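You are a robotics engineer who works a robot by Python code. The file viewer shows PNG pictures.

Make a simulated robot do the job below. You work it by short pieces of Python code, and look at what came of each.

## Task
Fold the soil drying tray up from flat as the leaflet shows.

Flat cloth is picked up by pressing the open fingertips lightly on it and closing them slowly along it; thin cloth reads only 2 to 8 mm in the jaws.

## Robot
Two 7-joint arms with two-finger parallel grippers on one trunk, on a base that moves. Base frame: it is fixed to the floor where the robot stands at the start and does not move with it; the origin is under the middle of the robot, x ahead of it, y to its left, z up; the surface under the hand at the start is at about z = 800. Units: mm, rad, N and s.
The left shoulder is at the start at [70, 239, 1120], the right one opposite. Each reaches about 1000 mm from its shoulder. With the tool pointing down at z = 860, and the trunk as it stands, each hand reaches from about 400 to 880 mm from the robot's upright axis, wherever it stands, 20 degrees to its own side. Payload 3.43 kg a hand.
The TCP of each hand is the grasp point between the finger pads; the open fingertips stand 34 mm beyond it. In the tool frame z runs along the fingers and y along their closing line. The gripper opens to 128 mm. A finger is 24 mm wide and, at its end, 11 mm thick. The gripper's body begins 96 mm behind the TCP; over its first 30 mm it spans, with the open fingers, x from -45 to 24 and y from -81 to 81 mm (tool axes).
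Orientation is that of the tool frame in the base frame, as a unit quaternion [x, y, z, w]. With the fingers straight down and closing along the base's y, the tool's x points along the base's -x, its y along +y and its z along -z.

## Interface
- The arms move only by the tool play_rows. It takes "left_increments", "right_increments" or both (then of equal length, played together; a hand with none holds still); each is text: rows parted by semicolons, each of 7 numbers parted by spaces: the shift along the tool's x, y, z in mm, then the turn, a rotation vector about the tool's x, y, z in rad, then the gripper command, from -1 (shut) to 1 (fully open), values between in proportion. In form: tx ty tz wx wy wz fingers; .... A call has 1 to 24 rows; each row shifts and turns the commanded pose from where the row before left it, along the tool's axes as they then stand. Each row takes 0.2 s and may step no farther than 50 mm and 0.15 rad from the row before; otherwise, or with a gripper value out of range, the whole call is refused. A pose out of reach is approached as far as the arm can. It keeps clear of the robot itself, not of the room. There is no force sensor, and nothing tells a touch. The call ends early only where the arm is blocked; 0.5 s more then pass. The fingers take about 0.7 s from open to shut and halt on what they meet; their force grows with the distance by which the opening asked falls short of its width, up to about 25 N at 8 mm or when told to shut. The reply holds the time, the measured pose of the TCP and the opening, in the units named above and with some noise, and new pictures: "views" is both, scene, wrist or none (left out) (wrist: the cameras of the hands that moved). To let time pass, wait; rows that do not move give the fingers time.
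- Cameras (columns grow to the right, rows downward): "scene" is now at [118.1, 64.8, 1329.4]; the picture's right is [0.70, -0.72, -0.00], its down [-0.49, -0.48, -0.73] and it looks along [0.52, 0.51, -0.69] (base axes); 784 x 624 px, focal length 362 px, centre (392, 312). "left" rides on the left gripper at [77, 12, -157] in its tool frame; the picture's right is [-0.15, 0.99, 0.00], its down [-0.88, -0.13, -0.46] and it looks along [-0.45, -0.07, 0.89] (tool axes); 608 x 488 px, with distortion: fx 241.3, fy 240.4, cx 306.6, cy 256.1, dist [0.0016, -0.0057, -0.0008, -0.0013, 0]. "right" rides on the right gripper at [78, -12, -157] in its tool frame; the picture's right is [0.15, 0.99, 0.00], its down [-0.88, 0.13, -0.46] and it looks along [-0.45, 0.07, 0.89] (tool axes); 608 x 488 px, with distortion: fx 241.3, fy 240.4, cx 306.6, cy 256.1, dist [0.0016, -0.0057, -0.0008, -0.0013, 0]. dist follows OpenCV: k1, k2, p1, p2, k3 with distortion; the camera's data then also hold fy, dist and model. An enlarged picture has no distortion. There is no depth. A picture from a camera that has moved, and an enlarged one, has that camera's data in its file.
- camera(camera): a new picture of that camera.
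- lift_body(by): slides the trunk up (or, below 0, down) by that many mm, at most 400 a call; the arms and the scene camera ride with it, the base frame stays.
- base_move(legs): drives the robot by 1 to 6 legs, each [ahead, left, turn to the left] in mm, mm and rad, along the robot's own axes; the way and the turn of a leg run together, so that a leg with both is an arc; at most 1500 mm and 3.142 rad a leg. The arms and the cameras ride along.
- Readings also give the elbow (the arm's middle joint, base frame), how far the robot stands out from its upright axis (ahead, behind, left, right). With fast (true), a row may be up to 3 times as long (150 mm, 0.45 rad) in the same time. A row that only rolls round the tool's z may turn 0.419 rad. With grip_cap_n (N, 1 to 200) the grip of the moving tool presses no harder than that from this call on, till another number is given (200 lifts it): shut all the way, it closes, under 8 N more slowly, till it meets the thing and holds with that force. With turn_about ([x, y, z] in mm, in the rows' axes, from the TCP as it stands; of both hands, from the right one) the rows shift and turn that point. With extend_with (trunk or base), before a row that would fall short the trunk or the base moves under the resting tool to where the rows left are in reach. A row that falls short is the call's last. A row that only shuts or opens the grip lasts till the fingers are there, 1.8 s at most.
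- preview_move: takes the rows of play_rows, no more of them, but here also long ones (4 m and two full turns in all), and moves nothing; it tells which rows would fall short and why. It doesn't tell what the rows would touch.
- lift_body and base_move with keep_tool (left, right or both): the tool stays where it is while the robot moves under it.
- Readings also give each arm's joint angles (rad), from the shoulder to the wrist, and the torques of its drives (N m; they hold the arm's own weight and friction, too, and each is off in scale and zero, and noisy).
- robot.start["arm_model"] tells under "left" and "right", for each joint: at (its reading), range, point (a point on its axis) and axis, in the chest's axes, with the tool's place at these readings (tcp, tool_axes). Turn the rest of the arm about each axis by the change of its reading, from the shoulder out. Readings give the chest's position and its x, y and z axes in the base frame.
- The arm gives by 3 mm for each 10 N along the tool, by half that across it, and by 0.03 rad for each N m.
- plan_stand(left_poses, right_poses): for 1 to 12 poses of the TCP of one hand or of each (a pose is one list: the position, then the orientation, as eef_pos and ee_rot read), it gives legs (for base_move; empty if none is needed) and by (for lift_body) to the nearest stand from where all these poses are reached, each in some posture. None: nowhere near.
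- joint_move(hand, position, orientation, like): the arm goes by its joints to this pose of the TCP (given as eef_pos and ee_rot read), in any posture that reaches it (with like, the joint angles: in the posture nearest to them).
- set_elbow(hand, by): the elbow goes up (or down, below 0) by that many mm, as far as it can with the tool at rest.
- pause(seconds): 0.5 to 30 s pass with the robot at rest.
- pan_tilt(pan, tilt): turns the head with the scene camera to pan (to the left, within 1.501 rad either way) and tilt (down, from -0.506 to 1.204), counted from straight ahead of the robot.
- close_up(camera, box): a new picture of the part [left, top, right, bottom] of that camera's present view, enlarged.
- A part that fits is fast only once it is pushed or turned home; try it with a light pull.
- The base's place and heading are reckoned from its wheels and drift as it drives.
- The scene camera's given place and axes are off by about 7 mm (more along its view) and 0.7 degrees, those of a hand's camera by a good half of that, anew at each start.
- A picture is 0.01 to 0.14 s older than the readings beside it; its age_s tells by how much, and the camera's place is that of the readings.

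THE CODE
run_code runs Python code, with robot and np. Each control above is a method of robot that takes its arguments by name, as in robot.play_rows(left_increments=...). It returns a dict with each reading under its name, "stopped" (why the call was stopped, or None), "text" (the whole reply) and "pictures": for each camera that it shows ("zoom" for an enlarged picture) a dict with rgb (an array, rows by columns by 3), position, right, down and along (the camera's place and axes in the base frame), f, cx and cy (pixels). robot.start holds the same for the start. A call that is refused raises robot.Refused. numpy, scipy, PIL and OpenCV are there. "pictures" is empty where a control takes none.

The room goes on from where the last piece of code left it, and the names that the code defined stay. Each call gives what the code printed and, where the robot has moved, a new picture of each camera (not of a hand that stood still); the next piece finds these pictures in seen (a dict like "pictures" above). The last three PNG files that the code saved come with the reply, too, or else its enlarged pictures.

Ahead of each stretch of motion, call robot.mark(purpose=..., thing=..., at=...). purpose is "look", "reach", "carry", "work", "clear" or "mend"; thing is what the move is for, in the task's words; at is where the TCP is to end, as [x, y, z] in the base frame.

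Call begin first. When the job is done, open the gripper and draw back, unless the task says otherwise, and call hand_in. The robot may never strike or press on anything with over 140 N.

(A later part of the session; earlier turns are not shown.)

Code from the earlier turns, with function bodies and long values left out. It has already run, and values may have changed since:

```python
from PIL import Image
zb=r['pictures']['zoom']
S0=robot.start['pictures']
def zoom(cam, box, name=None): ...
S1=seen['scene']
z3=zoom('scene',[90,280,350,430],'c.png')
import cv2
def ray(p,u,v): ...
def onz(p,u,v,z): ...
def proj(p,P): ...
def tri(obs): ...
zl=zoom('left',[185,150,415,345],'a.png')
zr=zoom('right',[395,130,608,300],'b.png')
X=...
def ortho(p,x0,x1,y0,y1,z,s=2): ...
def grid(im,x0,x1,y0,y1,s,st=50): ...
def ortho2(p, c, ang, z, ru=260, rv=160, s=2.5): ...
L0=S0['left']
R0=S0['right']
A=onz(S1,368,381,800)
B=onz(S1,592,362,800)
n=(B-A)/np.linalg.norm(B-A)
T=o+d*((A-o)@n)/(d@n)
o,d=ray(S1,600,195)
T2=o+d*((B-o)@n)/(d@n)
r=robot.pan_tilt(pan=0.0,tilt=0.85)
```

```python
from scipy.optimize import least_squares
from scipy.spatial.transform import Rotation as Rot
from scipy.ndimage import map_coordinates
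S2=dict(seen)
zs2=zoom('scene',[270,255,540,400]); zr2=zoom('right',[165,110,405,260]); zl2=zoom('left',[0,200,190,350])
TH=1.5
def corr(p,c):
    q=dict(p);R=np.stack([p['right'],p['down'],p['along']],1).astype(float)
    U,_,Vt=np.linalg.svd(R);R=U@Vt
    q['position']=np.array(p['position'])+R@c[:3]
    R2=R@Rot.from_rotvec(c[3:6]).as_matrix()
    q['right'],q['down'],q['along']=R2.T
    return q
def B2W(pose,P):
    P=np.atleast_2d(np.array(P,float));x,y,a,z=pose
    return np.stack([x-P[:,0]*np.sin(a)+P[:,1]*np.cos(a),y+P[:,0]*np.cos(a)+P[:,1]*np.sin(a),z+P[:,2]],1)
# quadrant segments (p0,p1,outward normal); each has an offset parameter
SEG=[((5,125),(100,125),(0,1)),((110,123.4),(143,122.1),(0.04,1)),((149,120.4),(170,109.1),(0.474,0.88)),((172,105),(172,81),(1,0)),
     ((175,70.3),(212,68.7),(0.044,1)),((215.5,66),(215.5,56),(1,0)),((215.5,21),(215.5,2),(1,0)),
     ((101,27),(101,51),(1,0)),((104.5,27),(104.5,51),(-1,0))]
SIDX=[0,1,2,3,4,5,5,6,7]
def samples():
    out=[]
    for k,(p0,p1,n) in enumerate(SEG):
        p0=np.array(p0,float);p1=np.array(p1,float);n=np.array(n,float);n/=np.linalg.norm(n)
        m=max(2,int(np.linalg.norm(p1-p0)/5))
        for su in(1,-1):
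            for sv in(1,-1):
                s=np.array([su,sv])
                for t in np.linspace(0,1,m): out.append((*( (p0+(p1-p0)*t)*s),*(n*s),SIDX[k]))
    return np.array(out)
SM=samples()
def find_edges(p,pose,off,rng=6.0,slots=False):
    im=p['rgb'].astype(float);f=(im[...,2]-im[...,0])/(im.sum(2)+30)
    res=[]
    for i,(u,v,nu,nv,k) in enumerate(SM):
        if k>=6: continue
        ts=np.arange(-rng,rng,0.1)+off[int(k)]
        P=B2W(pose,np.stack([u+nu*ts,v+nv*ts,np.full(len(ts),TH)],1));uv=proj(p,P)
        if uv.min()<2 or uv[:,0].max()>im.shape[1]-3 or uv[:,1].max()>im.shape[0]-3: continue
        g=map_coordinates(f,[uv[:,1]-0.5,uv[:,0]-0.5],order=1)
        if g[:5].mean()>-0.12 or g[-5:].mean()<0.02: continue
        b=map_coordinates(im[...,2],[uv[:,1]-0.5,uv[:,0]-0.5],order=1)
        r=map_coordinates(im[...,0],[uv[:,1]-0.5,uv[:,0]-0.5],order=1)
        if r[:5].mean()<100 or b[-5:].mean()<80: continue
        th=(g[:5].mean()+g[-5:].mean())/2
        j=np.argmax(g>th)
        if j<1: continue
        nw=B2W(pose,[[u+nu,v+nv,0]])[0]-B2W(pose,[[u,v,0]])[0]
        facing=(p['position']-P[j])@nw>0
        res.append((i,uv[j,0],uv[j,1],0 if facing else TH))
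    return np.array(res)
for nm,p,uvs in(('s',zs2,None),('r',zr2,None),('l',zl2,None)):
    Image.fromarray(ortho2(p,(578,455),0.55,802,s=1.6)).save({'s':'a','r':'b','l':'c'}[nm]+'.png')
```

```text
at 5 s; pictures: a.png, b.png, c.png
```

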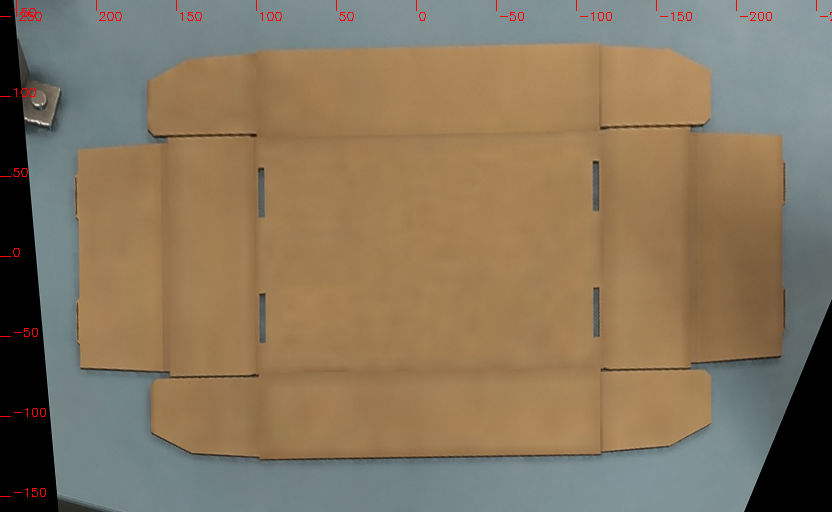

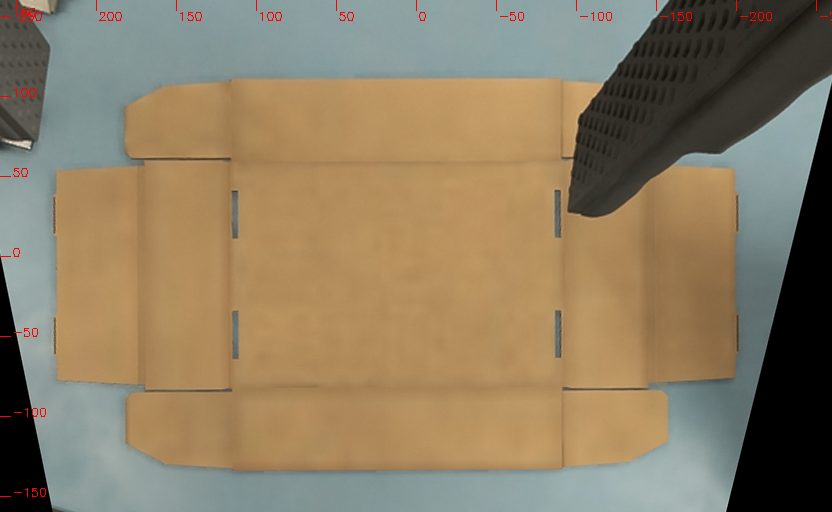

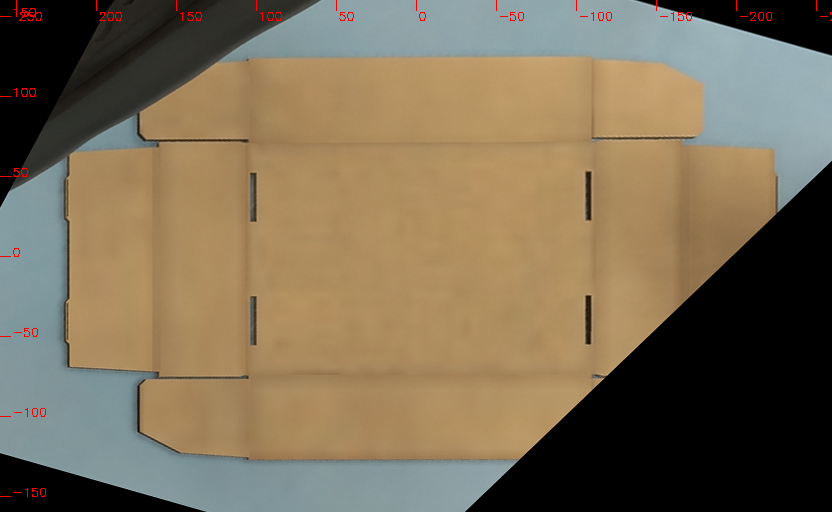

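```python
def pose_of(r,h): return np.array(r[h+'_eef_pos'],float),Rot.from_quat(r[h+'_ee_rot'])
rr=robot.camera(camera='scene'); print(rr.keys())
tips={}
ims=[]
for h in('left','right'):
    P,R=pose_of(rr,h)
    row=[]
    for sy in(-1,1):
        X=P+R.apply([[12,64*sy,34],[-12,64*sy,34]])
        uv=proj(S2[h],X);c=uv.mean(0)
        p=zoom(h,[int(c[0]-50),int(c[1]-40),int(c[0]+50),int(c[1]+40)])
        tips[h,sy]=p
        im=p['rgb'].copy()
        for q in proj(p,X): cv2.circle(im,(int(q[0]),int(q[1])),3,(255,0,0),1)
        print(h,sy,proj(p,X).round(1).tolist())
        row.append(im)
    Image.fromarray(np.hstack(row)).save('a.png' if h=='left' else 'b.png')
P,R=pose_of(rr,'right')
p=zoom('scene',[285,110,455,220]);tips['s']=p
X=P+R.apply([[12,64,34],[-12,64,34],[12,-64,34],[-12,-64,34]]);im=p['rgb'].copy()
for q in proj(p,X): cv2.circle(im,(int(q[0]),int(q[1])),3,(255,0,0),1)
print(proj(p,X).round(1));Image.fromarray(im).save('c.png')
```

```text
dict_keys(['stopped', 'text', 'taken', 'pictures'])
Traceback (most recent call last):
  File "code11", line 6, in <module>
    P,R=pose_of(rr,h)
        ~~~~~~~^^^^^^
  File "code11", line 1, in pose_of
    def pose_of(r,h): return np.array(r[h+'_eef_pos'],float),Rot.from_quat(r[h+'_ee_rot'])
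                                      ~^^^^^^^^^^^^^^
KeyError: 'left_eef_pos'
at 5 s; pictures: none, as the robot has not moved
```

```python
print(rr['text']); rr=r; r2=r
tips={}
for h in('left','right'):
    P,R=pose_of(rr,h)
    row=[]
    for sy in(-1,1):
        X=P+R.apply([[12,64*sy,34],[-12,64*sy,34]])
        uv=proj(S2[h],X);c=uv.mean(0)
        p=zoom(h,[int(c[0]-50),int(c[1]-40),int(c[0]+50),int(c[1]+40)])
        tips[h,sy]=p
        im=p['rgb'].copy()
        for q in proj(p,X): cv2.circle(im,(int(q[0]),int(q[1])),3,(255,0,0),1)
        print(h,sy,proj(p,X).round(1).tolist())
        row.append(im)
    Image.fromarray(np.hstack(row)).save('a.png' if h=='left' else 'b.png')
P,R=pose_of(rr,'right')
p=zoom('scene',[285,110,455,220]);tips['s']=p
X=P+R.apply([[12,64,34],[-12,64,34],[12,-64,34],[-12,-64,34]]);im=p['rgb'].copy()
for q in proj(p,X): cv2.circle(im,(int(q[0]),int(q[1])),3,(255,0,0),1)
print(proj(p,X).round(1));Image.fromarray(im).save('c.png')
```

```text
taken
left -1 [[283.6, 173.5], [331.1, 324.2]]
left 1 [[303.6, 165.3], [304.8, 329.1]]
right -1 [[305.8, 163.8], [304.4, 326.9]]
right 1 [[330.3, 173.2], [282.8, 322.8]]
[[ 80.6 415.5]
 [ 96.1 365.1]
 [610.3 415.5]
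 [605.9 365.1]]
at 5 s; pictures: a.png, b.png, c.png
```

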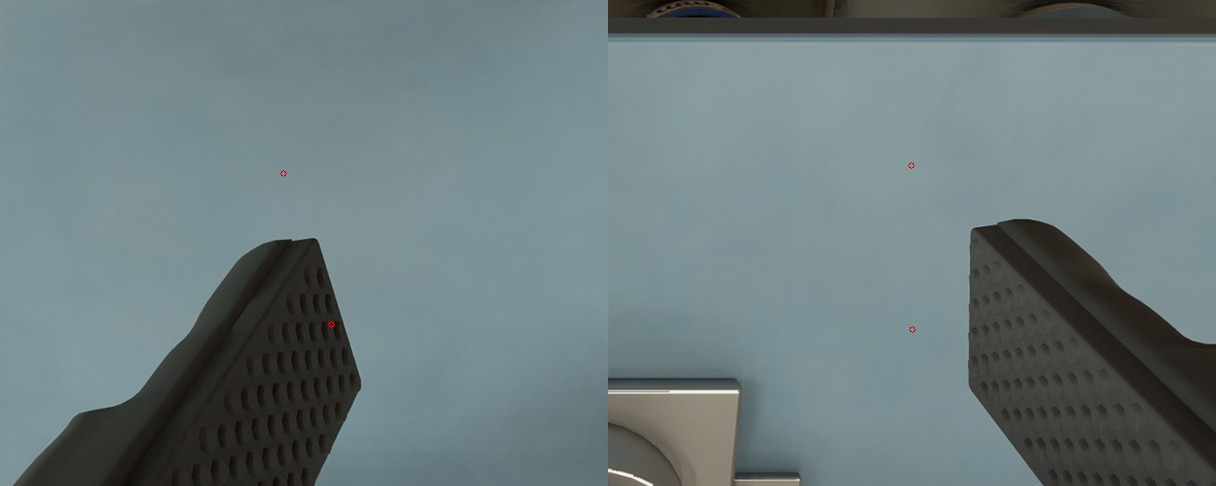

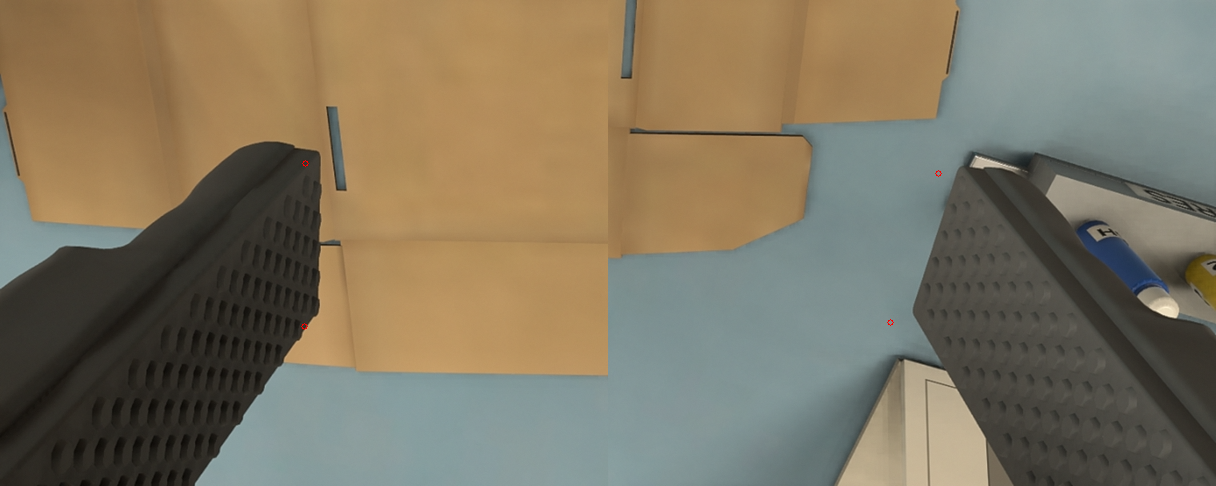

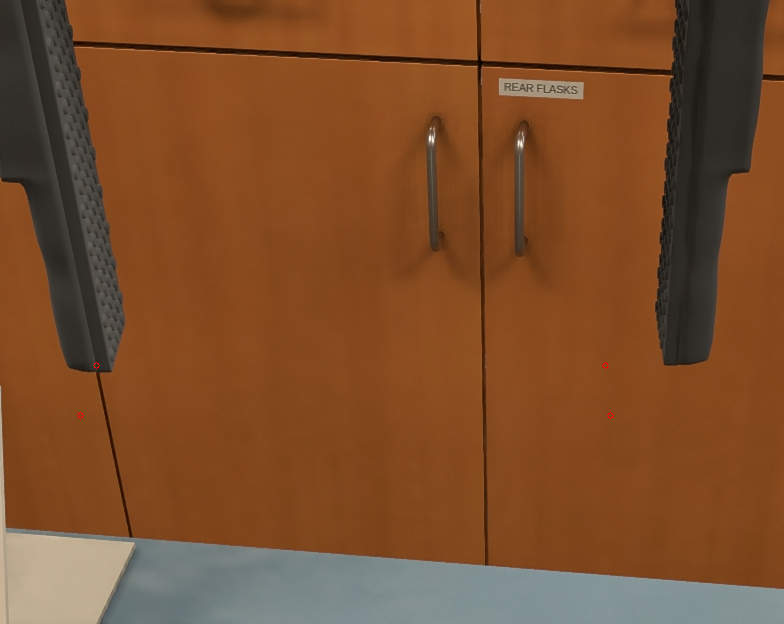

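```python
TIPOBS=[] # cam, pic, handpos, handrot, sx, sy, gap, u, v
PL,RL=pose_of(r2,'left');PR,RR=pose_of(r2,'right')
for cam,p,P,R,sy,a,b in[('left',tips['left',-1],PL,RL,-1,(317,239),(361,387)),('left',tips['left',1],PL,RL,1,(364,228),(361,386)),
  ('right',tips['right',-1],PR,RR,-1,(319,152),(319,312)),('right',tips['right',1],PR,RR,1,(352,167),(305,314)),
  ('scene',tips['s'],PR,RR,1,(110,372),(125,323)),('scene',tips['s'],PR,RR,-1,(665,364),(657,314))]:
    TIPOBS+= [(cam,p,P,R,1,sy,128,*a),(cam,p,P,R,-1,sy,128,*b)]
def fit_single(p,pose,off,its=(12,6,3)):
    pose=np.array(pose,float)
    for rng in its:
        E=find_edges(p,pose,off,rng)
        f=lambda x: edge_res(p,E,x,off)
        pose=least_squares(f,pose,loss='soft_l1',f_scale=0.5,x_scale=[1,1,.01,1]).x
    return pose,E,np.std(f(pose))
def edge_res(p,E,pose,off):
    S=SM[E[:,0].astype(int)]
    x=(E[:,1]-p['cx'])/p['f'];y=(E[:,2]-p['cy'])/p['f']
    d=x[:,None]*p['right']+y[:,None]*p['down']+p['along'];o=np.array(p['position'])
    X=o+d*((pose[3]+E[:,3]-o[2])/d[:,2])[:,None]
    dx=X[:,0]-pose[0];dy=X[:,1]-pose[1];a=pose[2]
    u=-dx*np.sin(a)+dy*np.cos(a);v=dx*np.cos(a)+dy*np.sin(a)
    return (u-S[:,0])*S[:,2]+(v-S[:,1])*S[:,3]-off[S[:,4].astype(int)]
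off=np.zeros(8)
VIEWS=[]
for cam,p,ep,g in[('scene',zb,0,(594,456,.55,800)),('scene',z3,0,(581,448,.56,800)),('left',zl,0,(579,455,.545,800)),('right',zr,0,(566,458,.545,800)),
   ('scene',zs2,1,(585,450,.57,800)),('right',zr2,1,(561,460,.55,800)),('left',zl2,1,(579,452,.555,800))]:
    po,E,s=fit_single(p,g,off);print(cam,ep,po.round(3),len(E),round(s,2));VIEWS.append((cam,p,ep,E))
CI={'scene':0,'left':1,'right':2}
def bundle(x0=None):
    def un(x): return x[:18].reshape(3,6),x[18:21],x[21:24],x[24],np.r_[x[25:31],0,0],x[31:34],x[34:].reshape(-1,3)
    def f(x):
        C,p0,p1,z,off,fg,J=un(x);R=[]
        for k,(cam,p,ep,E) in enumerate(VIEWS):
            q=corr(corr(p,C[CI[cam]]),np.r_[0,0,0,J[k]])
            R.append(edge_res(q,E,np.r_[p1 if ep else p0,z],off)/0.5*np.sqrt(30/len(E)))
        for cam,p,P,Rr,sx,sy,gap,u,v in TIPOBS:
            q=corr(p,C[CI[cam]]);X=P+Rr.apply([sx*(12+fg[0]),sy*(gap/2+fg[1]),34+fg[2]])
            sc=np.linalg.norm(X-q['position'])/q['f']
            R.append((proj(q,X)[0]-[u,v])*sc/(0.7 if cam=='scene' else 0.3))
        R.append((C/np.array([[5,5,7,.009,.009,.009],[4,4,4,.006,.006,.006],[4,4,4,.006,.006,.006]])).ravel())
        R.append(fg/np.array([.5,.7,.5]));R.append(J.ravel()/0.0015);R.append((p1-p0)/[8,8,.015])
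        return np.concatenate(R)
    x=np.r_[np.zeros(18),578,455,.55,578,455,.55,800,np.zeros(9),np.zeros(3*len(VIEWS))]
    s=least_squares(f,x,x_scale='jac')
    cov=np.linalg.inv(s.jac.T@s.jac)
    return un(s.x),un(np.sqrt(np.diag(cov))),s.cost
(C,p0,p1,zt,off,fg,J),sd,cost=bundle()
np.set_printoptions(suppress=True,precision=4,linewidth=160)
print(C,p0,p1,zt,off,fg,J,cost,sep='\n');print(sd[:6])
```

```text
scene 0 [5.83718e+02 4.47121e+02 5.55000e-01 8.12959e+02] 100 0.64
scene 0 [5.78011e+02 4.42276e+02 5.63000e-01 8.05472e+02] 131 0.72
left 0 [5.79342e+02 4.56292e+02 5.43000e-01 7.99871e+02] 143 0.63
right 0 [5.67798e+02 4.66668e+02 5.43000e-01 7.92931e+02] 139 0.49
scene 1 [5.76727e+02 4.45667e+02 5.68000e-01 8.10947e+02] 177 0.71
right 1 [5.64524e+02 4.60672e+02 5.55000e-01 7.90307e+02] 158 0.66
left 1 [5.74699e+02 4.57294e+02 5.50000e-01 8.03319e+02] 118 0.42
[[-9.4678  1.4795 10.488  -0.0136 -0.0068  0.0088]
 [-7.7371 -8.4692  2.5116  0.0015  0.0069  0.0008]
 [-1.6534  1.6414 -1.1789  0.     -0.0038 -0.0034]]
[568.0959 453.5061   0.5461]
[565.0291 457.2735   0.5555]
800.9693258399369
[-2.1361 -2.8141 -3.2802 -1.8814 -2.4757 -2.5872  0.      0.    ]
[-0.2171  0.952  -0.1121]
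[[-0.0003  0.0006 -0.0004]
 [-0.0003 -0.0008 -0.0002]
 [-0.0001  0.0001 -0.    ]
 [-0.0006 -0.0008  0.0001]
 [-0.0002 -0.0001  0.0002]
 [ 0.0009  0.0001  0.0003]
 [-0.0004  0.0008 -0.0014]]
30.420593855002426
(array([[0.6938, 0.7627, 0.8936, 0.0015, 0.0014, 0.0012],
       [0.402 , 0.5211, 0.9226, 0.0021, 0.0017, 0.0014],
       [0.3699, 0.495 , 0.8899, 0.002 , 0.0015, 0.0013]]), array([0.7849, 0.5731, 0.0014]), array([0.844 , 0.6578, 0.0014]), np.float64(0.9484421013183614), array([0.2135, 0.2298, 0.2912, 0.2892, 0.1534, 0.3297, 0.    , 0.    ]), array([0.1125, 0.2534, 0.4911]))
at 5 s; pictures: none, as the robot has not moved
```

```python
def cal(p,cam): return corr(p,C[CI[cam]])
BP=np.r_[p1,zt]
zq=zoom('right',[270,115,400,220])
im=ortho2(cal(zq,'right'),B2W(BP,[140,-40,0])[0][:2],BP[2],zt+TH,ru=90,rv=90,s=6)
for a in range(50,231,10):
    c=int(round((230-a)*6));cv2.line(im,(c,520),(c,540),(255,255,255),1);cv2.putText(im,str(a),(c+2,535),0,0.4,(255,255,255),1)
for b in range(-130,51,10):
    c=int(round((50-b)*6));cv2.line(im,(850,c),(870,c),(255,255,255),1);cv2.putText(im,str(b),(872,c),0,0.4,(255,255,255),1)
Image.fromarray(im).save('a.png')
Image.fromarray(ortho2(cal(S2['scene'],'scene'),BP[:2],BP[2],zt,ru=450,rv=300,s=1.3)).save('b.png')
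```

```text
at 5 s; pictures: a.png, b.png
```

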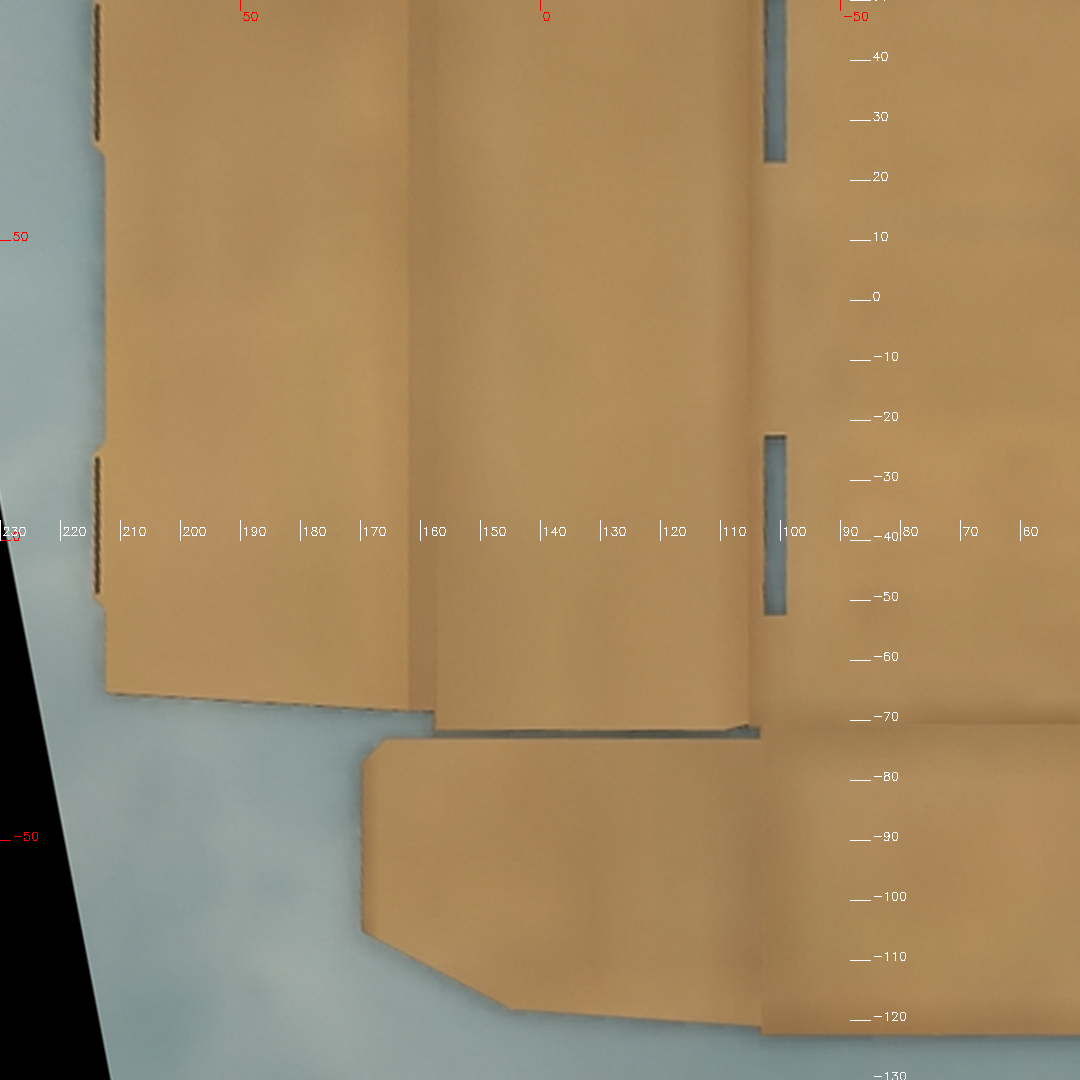

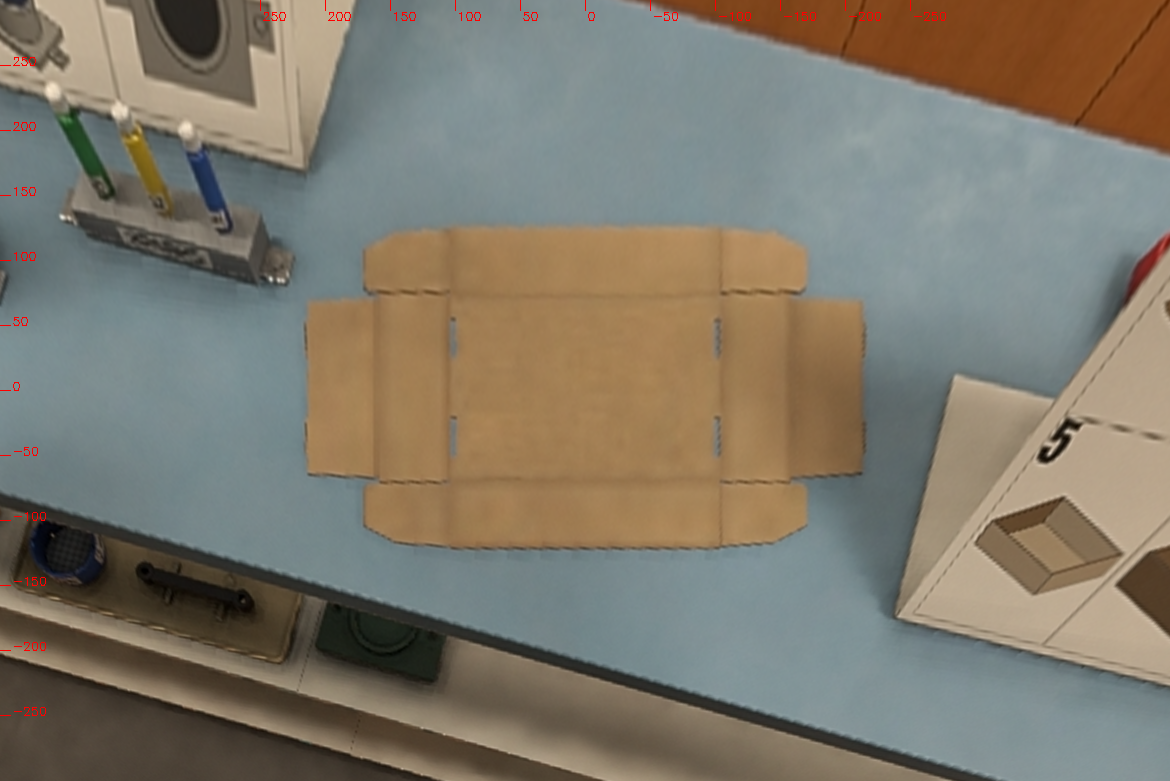

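```python
def W2B(X,pose=None):
    x,y,a,z=BP if pose is None else pose;X=np.atleast_2d(np.array(X,float));dx=X[:,0]-x;dy=X[:,1]-y
    return np.stack([-dx*np.sin(a)+dy*np.cos(a),dx*np.cos(a)+dy*np.sin(a),X[:,2]-z],1)
def bw(u,v,z): return B2W(BP,[u,v,z])[0]
def UV():
    a=BP[2];return np.array([-np.sin(a),np.cos(a),0]),np.array([np.cos(a),np.sin(a),0])
RDOWN=Rot.from_quat([0,1,0,0])
def ori(phi,lu=0,lv=0):
    "yaw phi (deg) in blank frame; wrist leans toward +u by lu deg, toward +v by lv deg"
    U,V=UV();Z=np.array([0,0,1.])
    return Rot.from_rotvec(np.cross(Z,V)*np.radians(lv))*Rot.from_rotvec(np.cross(Z,U)*np.radians(lu))*Rot.from_euler('z',BP[2]+np.radians(phi))*RDOWN
def tcp_for(pt,R,local): return bw(*pt)-R.apply(local)
CMD={h:[*pose_of(r2,h),128.] for h in('left','right')}
LAST=r2
def g2c(g): return float(np.clip(g/64-1,-1,1))
def mkrows(h,seq,start=None):
    P,R,g=start or CMD[h];rows=[]
    for P2,R2,g2 in seq:
        t=R.inv().apply(P2-P);w=(R.inv()*R2).as_rotvec()
        rows.append(' '.join(f'{x:.3f}' for x in t)+' '+' '.join(f'{x:.5f}' for x in w)+f' {g2c(g2):.4f}');P,R=P2,R2
    return '; '.join(rows)
def line(a,b,n,ease=True):
    out=[];w=(a[1].inv()*b[1]).as_rotvec()
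    for i in range(1,n+1):
        t=i/n;s=(0.5*t+0.5*t*t*(3-2*t)) if ease else t
        out.append([a[0]+(b[0]-a[0])*s,a[1]*Rot.from_rotvec(w*s),a[2]+(b[2]-a[2])*s])
    return out
def chk(h,seq):
    P,R,g=CMD[h];m=[0,0]
    for P2,R2,g2 in seq:
        m=[max(m[0],np.linalg.norm(P2-P)),max(m[1],(R.inv()*R2).magnitude())];P,R=P2,R2
    return np.round(m,3)
AM=robot.start['arm_model']
def fk(h,q):
    m=AM[h];Rr=Rot.identity();t=np.zeros(3);pts=[]
    for i in range(7):
        p=np.array(m['point'][i]);a=np.array(m['axis'][i]);pts.append(Rr.apply(p)+t)
        Ri=Rot.from_rotvec(a/np.linalg.norm(a)*(q[i]-m['at'][i]))
        t=Rr.apply(p-Ri.apply(p))+t;Rr=Rr*Ri
    return Rr.apply(m['tcp'])+t,Rr*Rot.from_matrix(np.array(m['tool_axes']).T),np.array(pts)
def chest(r,dz=0): return np.array(r['chest position'])+[0,0,dz],Rot.from_matrix(np.array(r['chest axes']).T)
def fkw(h,q,ch):
    P,R,pts=fk(h,q);return ch[0]+ch[1].apply(P),ch[1]*R,ch[0]+ch[1].apply(pts)
def ik_track(h,q,seq,ch):
    q=np.array(q,float);out=[]
    for P,R,g in seq:
        for it in range(6):
            P0,R0,_=fkw(h,q,ch);e=np.r_[(P-P0)/300,(R*R0.inv()).as_rotvec()]
            Jm=np.zeros((6,7))
            for j in range(7):
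                d=q.copy();d[j]+=1e-4;P1,R1,_=fkw(h,d,ch);Jm[:,j]=np.r_[(P1-P0)/300,(R1*R0.inv()).as_rotvec()]/1e-4
            q+=np.linalg.pinv(Jm)@e
        out.append((q.copy(),fkw(h,q,ch)[2]))
    return out
for h in('left','right'):
    P,R,pts=fkw(h,r2[h+'_joint angles'],chest(r2));print(h,P.round(1),pts[3].round(),W2B(pts[[1,3,5]]).round())
Rh=ori(-90,lu=-20);hold=[tcp_for((-60,0,30),Rh,[12*-1,0,34]),Rh,90]
Rw=ori(-90);work=[tcp_for((45,-130,40),Rw,[0,-45,34]),Rw,90]
sr=line(CMD['right'],hold,14);sl=line(CMD['left'],work,14)
print(chk('right',sr),chk('left',sl))
for dz in(0,150):
  for h,s in(('right',sr),('left',sl)):
    o=ik_track(h,r2[h+'_joint angles'],s,chest(r2,dz));print(dz,h,o[-1][0].round(2),W2B(o[-1][1][[3,5]]).round().tolist())
pv=robot.preview_move(left_increments=mkrows('left',sl),right_increments=mkrows('right',sr));print(pv)
```

```text
left [ 238.2  869.2 1066.2] [ -62.  904. 1150.] [[ 309. -449.  318.]
 [ 710. -298.  349.]
 [ 522.  -61.  501.]]
right [ 511.4  478.9 1143.2] [ 605.  189. 1232.] [[-165. -514.  318.]
 [-249. -108.  431.]
 [  46.  -34.  578.]]
[26.393  0.131] [45.859  0.128]
0 right [ 1.3   0.58 -1.27  1.86 -1.59  1.46 -0.47] [[-420.0, -181.0, 226.0], [-141.0, -0.0, 288.0]]
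0 left [ 1.49  0.37 -1.5   2.08  1.52 -1.64  0.27] [[377.0, -26.0, 287.0], [45.0, -85.0, 310.0]]
150 right [ 1.05  0.55 -1.3   1.75 -1.82  1.33 -0.6 ] [[-407.0, -209.0, 285.0], [-141.0, -0.0, 288.0]]
150 left [ 1.29  0.37 -1.69  1.99  1.24 -1.48  0.22] [[378.0, -41.0, 351.0], [45.0, -85.0, 310.0]]
{'stopped': None, 'text': 'every row is in reach', 'every row is in reach': '', 'pictures': {}}
at 5 s; pictures: scene
```

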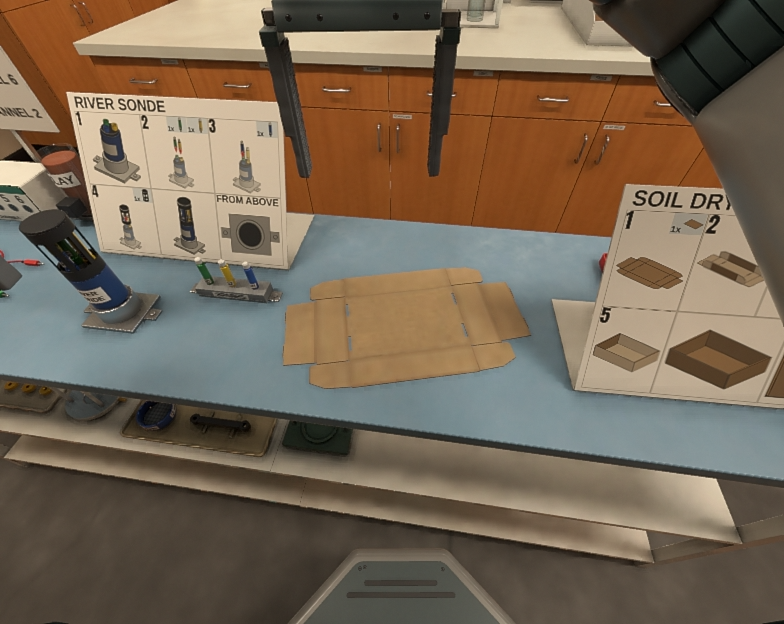

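```python
cs=cal(seen['scene'],'scene');cs1=cal(S1,'scene')
A=onz(cs,576,391,zt);print('foot',W2B(A))
cr=cal(S2['right'],'right')
print('foot r',W2B(onz(cr,143,85,zt)),'base rear',W2B(onz(cr,147,193,zt)),W2B(onz(cs,552,299,zt)))
T,e=tri([(cs,625,185),(cs1,355,209)]);print('top',W2B(T),e)
Tl,e=tri([(cs,284,103),(cs1,93,174)]);print('left leaflet top',W2B(Tl),e, W2B(onz(cs,290,268,zt)))
LT=W2B(T)[0];LF=W2B(A)[0]
dirn=np.array([-0.967,-0.255,0])
LEAF=np.array([LF+(LT-LF)*a+dirn*b for a in np.linspace(0,1,15) for b in np.linspace(0,430,22)])
def segd(a,b,X):
    t=np.clip((X-a)@(b-a)/((b-a)@(b-a)),0,1);return np.linalg.norm(X-(a+t[:,None]*(b-a)),axis=1).min()
def clear_arm(pts):
    b=W2B(pts);return round(min(segd(b[1],b[3],LEAF),segd(b[3],b[4],LEAF),segd(b[4],b[5],LEAF)))
def swivel(h,q,tgt,ch,dz):
    q=np.array(q,float);out=[]
    for k in range(30):
        P0,R0,p0_=fkw(h,q,ch);Jm=np.zeros((6,7));ez=np.zeros(7)
        for j in range(7):
            d=q.copy();d[j]+=1e-4;P1,R1,p1_=fkw(h,d,ch);Jm[:,j]=np.r_[(P1-P0)/300,(R1*R0.inv()).as_rotvec()]/1e-4;ez[j]=(p1_[3,2]-p0_[3,2])/1e-4
        n=np.linalg.svd(Jm)[2][-1];n*=np.sign(n@ez)
        q=ik_track(h,q+n*0.06,[tgt],ch)[0][0]
        if k%5==4: pts=fkw(h,q,ch)[2];out.append((q.round(2),W2B(pts[3])[0].round(),clear_arm(pts)))
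    return out
R0_=ori(0);tg=[tcp_for((-214,0,0),R0_,[0,-30,34]),R0_,60]
for dz in(0,180):
    ch=chest(r2,dz);q=ik_track('right',r2['right_joint angles'],line(CMD['right'],tg,10),ch)[-1][0]
    print(dz,q.round(2),clear_arm(fkw('right',q,ch)[2]))
    for o in swivel('right',q,tg,ch,dz):print('   ',o)
```

```text
foot [[-241.0081 -177.5       0.    ]]
foot r [[-238.313  -177.7181    0.    ]] base rear [[-283.7341    7.0251    0.    ]] [[-284.9393   10.9846    0.    ]]
top [[-280.7435  -22.9024  256.867 ]] [np.float64(0.24430976986095723), np.float64(0.24430976986098668)]
left leaflet top [[173.0535 332.855  255.1073]] [np.float64(0.8462454344503352), np.float64(0.8462454344506192)] [[211.7014 171.2934   0.    ]]
0 [ 1.31  0.67 -1.33  1.86 -1.75  1.7  -2.13] 28
    (array([ 1.45,  0.69, -1.53,  1.86, -1.67,  1.56, -2.11]), array([-456., -200.,  277.]), 33)
    (array([ 1.6 ,  0.68, -1.74,  1.86, -1.59,  1.42, -2.1 ]), array([-455., -196.,  322.]), 40)
    (array([ 1.74,  0.65, -1.94,  1.86, -1.51,  1.27, -2.1 ]), array([-445., -192.,  367.]), 50)
    (array([ 1.87,  0.59, -2.14,  1.86, -1.43,  1.12, -2.12]), array([-428., -187.,  411.]), 61)
    (array([ 1.99,  0.52, -2.33,  1.86, -1.32,  0.97, -2.15]), array([-402., -182.,  453.]), 72)
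    (array([ 2.08,  0.42, -2.5 ,  1.86, -1.2 ,  0.82, -2.22]), array([-369., -177.,  491.]), 82)
180 [ 1.13  0.63 -1.53  1.68 -1.96  1.39 -2.19] 48
    (array([ 1.26,  0.62, -1.74,  1.68, -1.87,  1.26, -2.15]), array([-434., -199.,  382.]), 53)
    (array([ 1.4 ,  0.59, -1.95,  1.68, -1.79,  1.12, -2.11]), array([-426., -181.,  422.]), 61)
    (array([ 1.52,  0.54, -2.15,  1.68, -1.7 ,  0.98, -2.08]), array([-410., -163.,  462.]), 70)
    (array([ 1.63,  0.46, -2.35,  1.68, -1.6 ,  0.82, -2.06]), array([-385., -145.,  500.]), 79)
    (array([ 1.72,  0.36, -2.53,  1.68, -1.48,  0.66, -2.07]), array([-352., -129.,  534.]), 88)
    (array([ 1.79,  0.25, -2.69,  1.68, -1.34,  0.51, -2.11]), array([-314., -115.,  560.]), 94)
at 5 s; pictures: none, as the robot has not moved
```

```python
Rw=ori(-90);Rh=ori(-90,lu=22)
for dz in(0,150):
    ch=chest(r2,dz);q=r2['right_joint angles'];st=CMD['right']
    for nm,tg in[('near',[tcp_for((-30,-125,0),Rw,[0,-35,34]),Rw,70]),('far',[tcp_for((-30,125,0),Rw,[0,35,34]),Rw,70]),('ear',[tcp_for((-150,90,15),ori(-90,lu=15,lv=-10),[0,0,34]),ori(-90,lu=15,lv=-10),0])]:
        q=ik_track('right',q,line(st,tg,10),ch)[-1][0];st=tg;pts=fkw('right',q,ch)[2]
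        print(dz,nm,q.round(2),W2B(pts[[3,5]]).round().tolist(),clear_arm(pts))
    tg=[tcp_for((72,0,0),Rh,[12,0,34]),Rh,90]
    q=ik_track('left',r2['left_joint angles'],line(CMD['left'],tg,10),ch)[-1][0];print('left',q.round(2),W2B(fkw('left',q,ch)[2][[3,5]]).round().tolist())
print('sonde top',W2B(tri([(cs,47,220),(cal(S0['scene'],'scene'),196,164)])[0]),W2B(onz(cs,120,315,zt)))
```

```text
0 near [ 1.39  0.42 -1.49  2.09 -1.72  1.65 -0.05] [[-364.0, -139.0, 247.0], [-30.0, -90.0, 270.0]] 67
0 far [ 1.43  0.27 -1.48  1.44 -1.71  1.61 -0.54] [[-302.0, -110.0, 263.0], [-30.0, 90.0, 270.0]] 41
0 ear [ 1.5   0.43 -1.6   1.67 -1.91  1.68 -0.45] [[-366.0, -135.0, 291.0], [-80.0, 45.0, 272.0]] 39
left [ 1.35  0.65 -1.46  1.99  1.44 -1.24 -0.11] [[493.0, -68.0, 243.0], [162.0, -0.0, 255.0]]
150 near [ 1.08  0.42 -1.54  1.96 -2.04  1.59 -0.18] [[-356.0, -178.0, 280.0], [-30.0, -90.0, 270.0]] 99
150 far [ 1.19  0.23 -1.48  1.31 -1.93  1.48 -0.63] [[-283.0, -131.0, 312.0], [-30.0, 90.0, 270.0]] 75
150 ear [ 1.24  0.39 -1.6   1.54 -2.15  1.56 -0.48] [[-350.0, -149.0, 335.0], [-80.0, 45.0, 272.0]] 64
left [ 1.19  0.61 -1.64  1.85  1.26 -1.   -0.18] [[482.0, -81.0, 330.0], [162.0, -0.0, 255.0]]
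sonde top [[493.2594  81.6365 212.7044]] [[518.4995  88.4419   0.    ]]
at 5 s; pictures: none, as the robot has not moved
```

```python
def report(r):
    for h in('left','right'):
        P,R=pose_of(r,h);e=P-CMD[h][0];eb=(W2B(P)-W2B(CMD[h][0]))[0]
        pts=fkw(h,r[h+'_joint angles'],chest(r))[2]
        U,V=UV();w=(R*CMD[h][1].inv()).as_rotvec()
        print(h,'tcp',W2B(P)[0].round(1),'err',eb.round(1),'rot',np.round([w@U,w@V,w[2]],3),'gap',r[h+'_finger_gap'],'/',round(CMD[h][2],1),'elb',W2B(r[h+'_elbow'])[0].round(),'clr',clear_arm(pts) if h=='right' else '')
        print('    q',r[h+'_joint angles'],'tau',r[h+'_joint torques'])
    print('t',r['clock'],'chest z',r['chest position'][2],'stopped',r['stopped'])
def play(left=None,right=None,quiet=False,**kw):
    global LAST
    n=max(len(left or[]),len(right or[]))
    seqs={h:(s+[s[-1]]*(n-len(s))) for h,s in(('left',left),('right',right)) if s}
    for i in range(0,n,24):
        a={h+'_increments':mkrows(h,s[i:i+24]) for h,s in seqs.items()}
        r=robot.play_rows(**a,**kw);LAST=r
        for h,s in seqs.items(): x=s[i:i+24][-1];CMD[h]=[np.array(x[0]),x[1],x[2]]
        if r['stopped']: print('STOPPED',r['text']);break
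    if not quiet: report(r)
    return r
Rw=ori(-90);Rh=ori(-90,lu=22)
hv_l=[tcp_for((74,0,35),Rh,[-12,0,34]),Rh,90];hv_r=[tcp_for((-30,-128,100),Rw,[0,-35,34]),Rw,70]
robot.mark(purpose="reach", thing="soil drying tray", at=hv_l[0].tolist())
r=robot.lift_body(by=200,keep_tool='both');report(r)
for h in('left','right'): CMD[h][:2]=pose_of(r,h)
sl=line(CMD['left'],hv_l,14);sr=line(CMD['right'],hv_r,14)
print(chk('left',sl),chk('right',sr))
for h,s in(('left',sl),('right',sr)):
    o=ik_track(h,r[h+'_joint angles'],s,chest(r));print(h,o[-1][0].round(2),W2B(o[-1][1][[3,5]]).round().tolist(),clear_arm(o[-1][1]))
print(np.round([W2B(x[0])[0] for x in sl]))
r=play(sl,sr)
```

```text
left tcp [523.2 -57.3 263.3] err [-1.1  0.   1. ] rot [0. 0. 0.] gap 128.0 / 128.0 elb [ 725. -333.  516.] clr 
    q [1.532, 1.51, -1.578, 2.105, 1.545, -1.531, 0.597] tau [10.8, 0.42, 7.98, -0.18, -0.27, 0.19, 0.06]
right tcp [ 49.1 -29.9 340.2] err [-0.2 -0.   0. ] rot [0. 0. 0.] gap 128.0 / 128.0 elb [-277. -102.  505.] clr 256
    q [1.517, 0.201, -1.339, 1.815, -1.571, 1.799, -1.534] tau [26.38, -0.37, 11.25, 1.78, 0.14, -0.33, -0.12]
t 8.6 chest z 1318.1 stopped None
[42.155  0.131] [20.426  0.128]
left [ 1.22  0.65 -1.74  1.83  1.26 -0.91 -0.21] [[496.0, -84.0, 387.0], [186.0, -0.0, 281.0]] 467
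right [ 1.14  0.42 -1.47  2.03 -1.96  1.67 -0.14] [[-359.0, -168.0, 350.0], [-30.0, -93.0, 370.0]] 138
[[505. -55. 255.]
 [481. -52. 243.]
 [453. -48. 230.]
 [420. -43. 215.]
 [385. -39. 198.]
 [348. -34. 181.]
 [311. -29. 163.]
 [273. -24. 145.]
 [236. -19. 127.]
 [201. -14. 111.]
 [169. -10.  95.]
 [140.  -6.  82.]
 [116.  -2.  71.]
 [ 98.   0.  62.]]
left tcp [98.   0.3 63.7] err [0.1 0.3 1.7] rot [0.003 0.003 0.003] gap 90.7 / 90.0 elb [501. -88. 378.] clr 
    q [1.182, 0.66, -1.682, 1.852, 1.244, -0.955, -0.206] tau [24.05, 1.61, 8.0, 2.58, -0.05, 0.5, 0.01]
right tcp [-31.8 -93.7 133.7] err [-1.8 -0.7 -0.3] rot [ 0.002 -0.001  0.   ] gap 69.6 / 70.0 elb [-364. -157.  381.] clr 149
    q [1.227, 0.429, -1.585, 2.051, -1.923, 1.578, -0.084] tau [23.14, -1.15, 9.99, 4.4, 0.21, -0.25, -0.11]
t 13.0 chest z 1319.1 stopped None
at 13 s; pictures: scene, right, left
```

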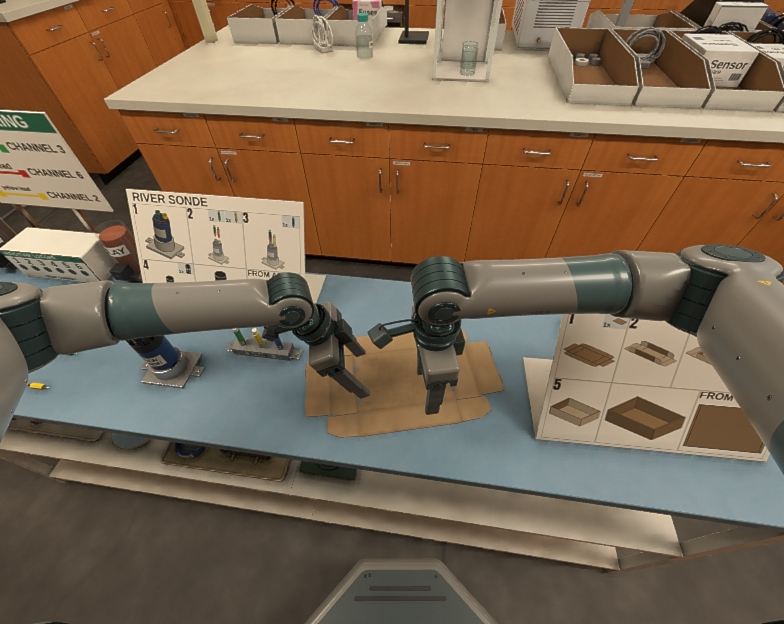

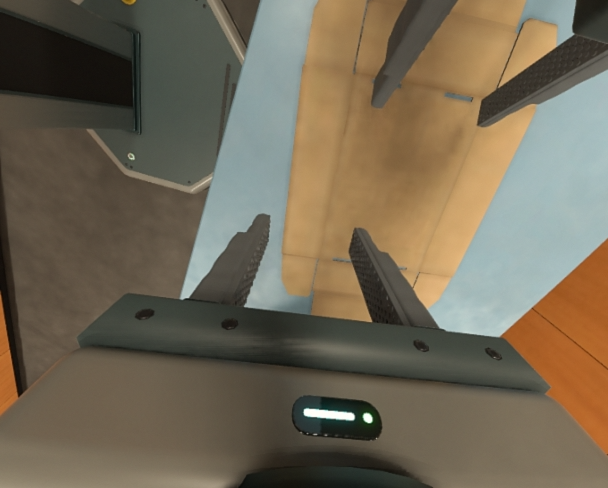

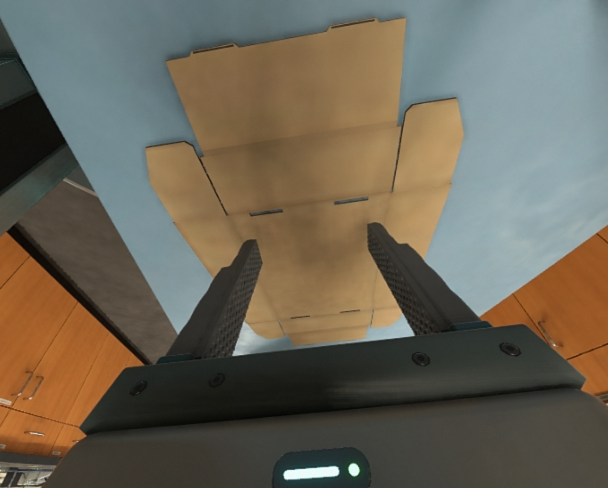

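```python
r3=LAST
zs3=zoom('scene',[295,320,515,450]);zl3=zoom('left',[120,0,490,296]);zr3=zoom('right',[230,0,608,304])
for cam,p in[('scene',zs3),('left',zl3),('right',zr3)]:
    E=find_edges(cal(p,cam),BP,off,5);res=edge_res(cal(p,cam),E,BP,off);k=np.abs(res-np.median(res))<4
    print(cam,len(E),k.sum(),res[k].std().round(2),fit_single(cal(p,cam),BP,off,(4,3))[0]);VIEWS.append((cam,p,1,E[k]))
(C,p0,p1,zt,off,fg,J),sd,cost=bundle()
print(C,p0,p1,zt,off,fg,J,cost,sep='\n');print(sd[:6])
zz=zoom('scene',[290,250,480,420],'a.png')
```

```text
scene 114 114 0.6 [565.6133 457.3001   0.5555 801.4162]
left 82 82 0.65 [564.4002 458.3825   0.5551 800.5591]
right 109 109 0.44 [565.0981 456.9224   0.555  800.2704]
[[-9.5186  1.3853 10.8526 -0.0144 -0.0067  0.0092]
 [-7.5684 -8.6034  3.5677  0.0015  0.0066  0.0011]
 [-1.7962  1.6448 -0.4736  0.0008 -0.0032 -0.0031]]
[568.4538 453.5908   0.5456]
[565.0706 457.4878   0.555 ]
799.866027302753
[-2.1085 -2.817  -3.2182 -1.7867 -2.4876 -2.4245  0.      0.    ]
[-0.2547  0.7652  0.1384]
[[-0.0004  0.0008 -0.0002]
 [-0.0005 -0.0004 -0.0004]
 [-0.0001  0.0004  0.0001]
 [-0.0008 -0.0017  0.0001]
 [-0.0005 -0.0002  0.0002]
 [ 0.0006 -0.0001  0.0005]
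 [-0.0003  0.0013 -0.0013]
 [-0.0008 -0.0003  0.0002]
 [-0.0006  0.0003  0.    ]
 [ 0.0004  0.0009 -0.0001]]
39.67000282877129
(array([[0.6366, 0.6877, 0.64  , 0.0012, 0.0013, 0.001 ],
       [0.3165, 0.4119, 0.5996, 0.0016, 0.0013, 0.0013],
       [0.3292, 0.4064, 0.6077, 0.0015, 0.0013, 0.0011]]), array([0.5638, 0.4581, 0.0013]), array([0.3735, 0.3798, 0.0011]), np.float64(0.6446173350210201), array([0.1303, 0.1504, 0.1937, 0.2041, 0.1064, 0.2237, 0.    , 0.    ]), array([0.1077, 0.1792, 0.4757]))
at 13 s; pictures: a.png
```

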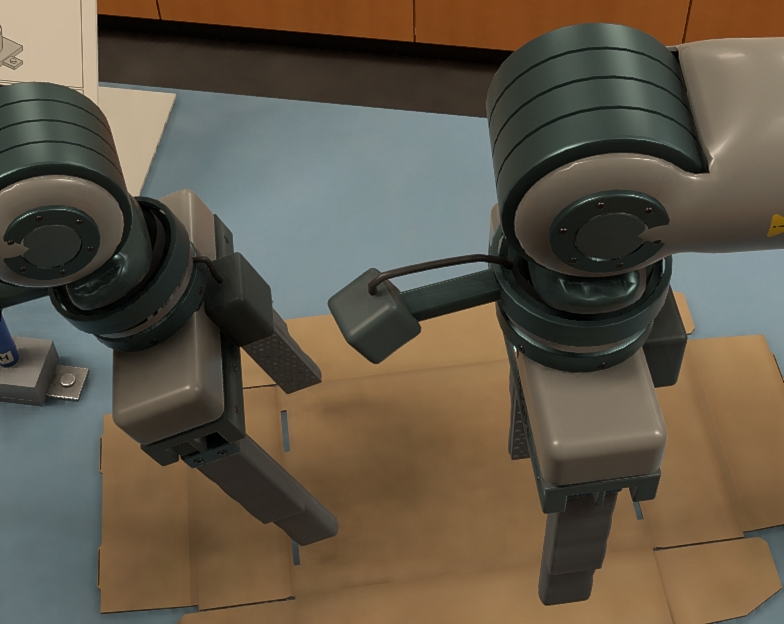

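```python
BP=np.r_[p1,800.0]
def tipof(r,h,local_fn):
    P,R=pose_of(r,h);return W2B(P+R.apply(local_fn(r[h+'_finger_gap'])))[0]
Rw=ori(-90,lv=-2.5);GW=80
def near(v,z,R=None,g=GW,u=-30):
    R=R or Rw;return [tcp_for((u,v,z),R,[0,-g/2,34]),R,g]
hold=lambda z:[tcp_for((74,0,z),Rh,[12,0,34]),Rh,40]
print(W2B(CMD['left'][0]+Rh.apply([[12,0,34],[-12,0,34]])))
robot.mark(purpose="reach", thing="floor and near long wall of the tray", at=near(-129,0)[0].tolist())
a=hold(8);sl=line(CMD['left'],a,5)+line(a,hold(-4),3)
sr=line(CMD['right'],near(-130,2.5),8)
r=play(sl,sr)
print('left tip',tipof(r,'left',lambda g:[12,0,34]),'right tip',tipof(r,'right',lambda g:[0,-g/2,34]),tipof(r,'right',lambda g:[0,g/2,34]))
```

```text
[[96.0921 -0.1984 26.9788]
 [73.8397 -0.1868 35.9693]]
left tcp [75.6  0.8 38.1] err [0.  0.8 6.1] rot [-0.001  0.     0.001] gap 40.3 / 40.0 elb [480. -89. 358.] clr 
    q [1.138, 0.599, -1.688, 1.785, 1.203, -0.929, -0.199] tau [20.82, 1.76, 5.21, 1.85, -0.14, -0.08, 0.01]
right tcp [-32.4 -92.9  41. ] err [-2.4 -1.4  2.8] rot [0.002 0.003 0.001] gap 79.7 / 80.0 elb [-358. -183.  328.] clr 121
    q [1.093, 0.426, -1.674, 1.946, -2.136, 1.452, -0.129] tau [22.18, -0.79, 9.64, 7.17, 0.21, -0.47, -0.18]
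t 15.3 chest z 1318.8 stopped None
left tip [74.0403  0.8625  2.08  ] right tip [ -32.3414 -131.2776    5.3588] [-32.2803 -51.6477   8.7013]
at 15 s; pictures: scene, right, left
```

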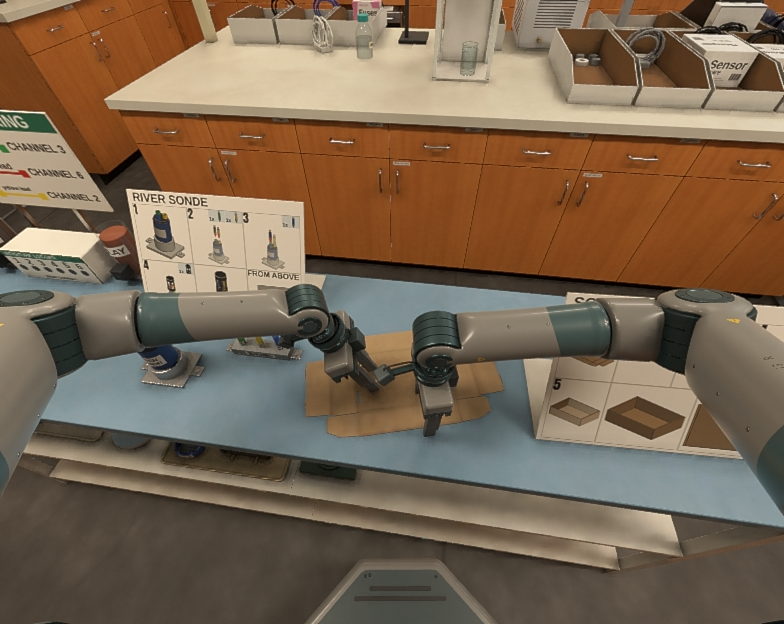

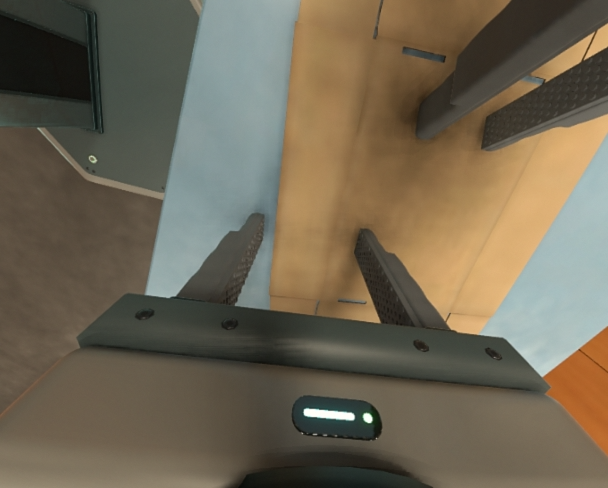

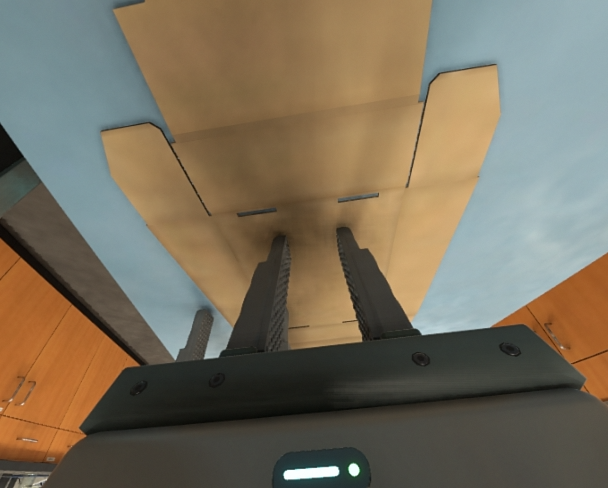

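```python
r=robot.pause(seconds=0.5);report(r)
print('left tip',tipof(r,'left',lambda g:[12,0,34]),'right tip',tipof(r,'right',lambda g:[0,-g/2,34]))
zz=zoom('scene',[320,320,480,450],'a.png')
zz=zoom('left',[150,270,270,366],'b.png')
zz=zoom('right',[210,170,330,266],'c.png')
```

```text
left tcp [75.6  0.8 38.1] err [0.  0.8 6.1] rot [-0.001  0.     0.001] gap 40.3 / 40.0 elb [480. -89. 358.] clr 
    q [1.138, 0.599, -1.688, 1.785, 1.203, -0.929, -0.199] tau [20.61, 1.56, 5.26, 1.7, -0.21, -0.06, 0.06]
right tcp [-32.3 -93.1  41.1] err [-2.3 -1.5  2.9] rot [0.002 0.003 0.001] gap 79.7 / 80.0 elb [-358. -183.  328.] clr 121
    q [1.093, 0.426, -1.674, 1.946, -2.136, 1.452, -0.129] tau [22.89, 0.37, 9.52, 6.38, 0.12, -0.29, -0.2]
t 15.8 chest z 1318.8 stopped None
left tip [74.0403  0.8625  2.08  ] right tip [ -32.236  -131.4476    5.4588]
at 16 s; pictures: scene, a.png, b.png, c.png
```

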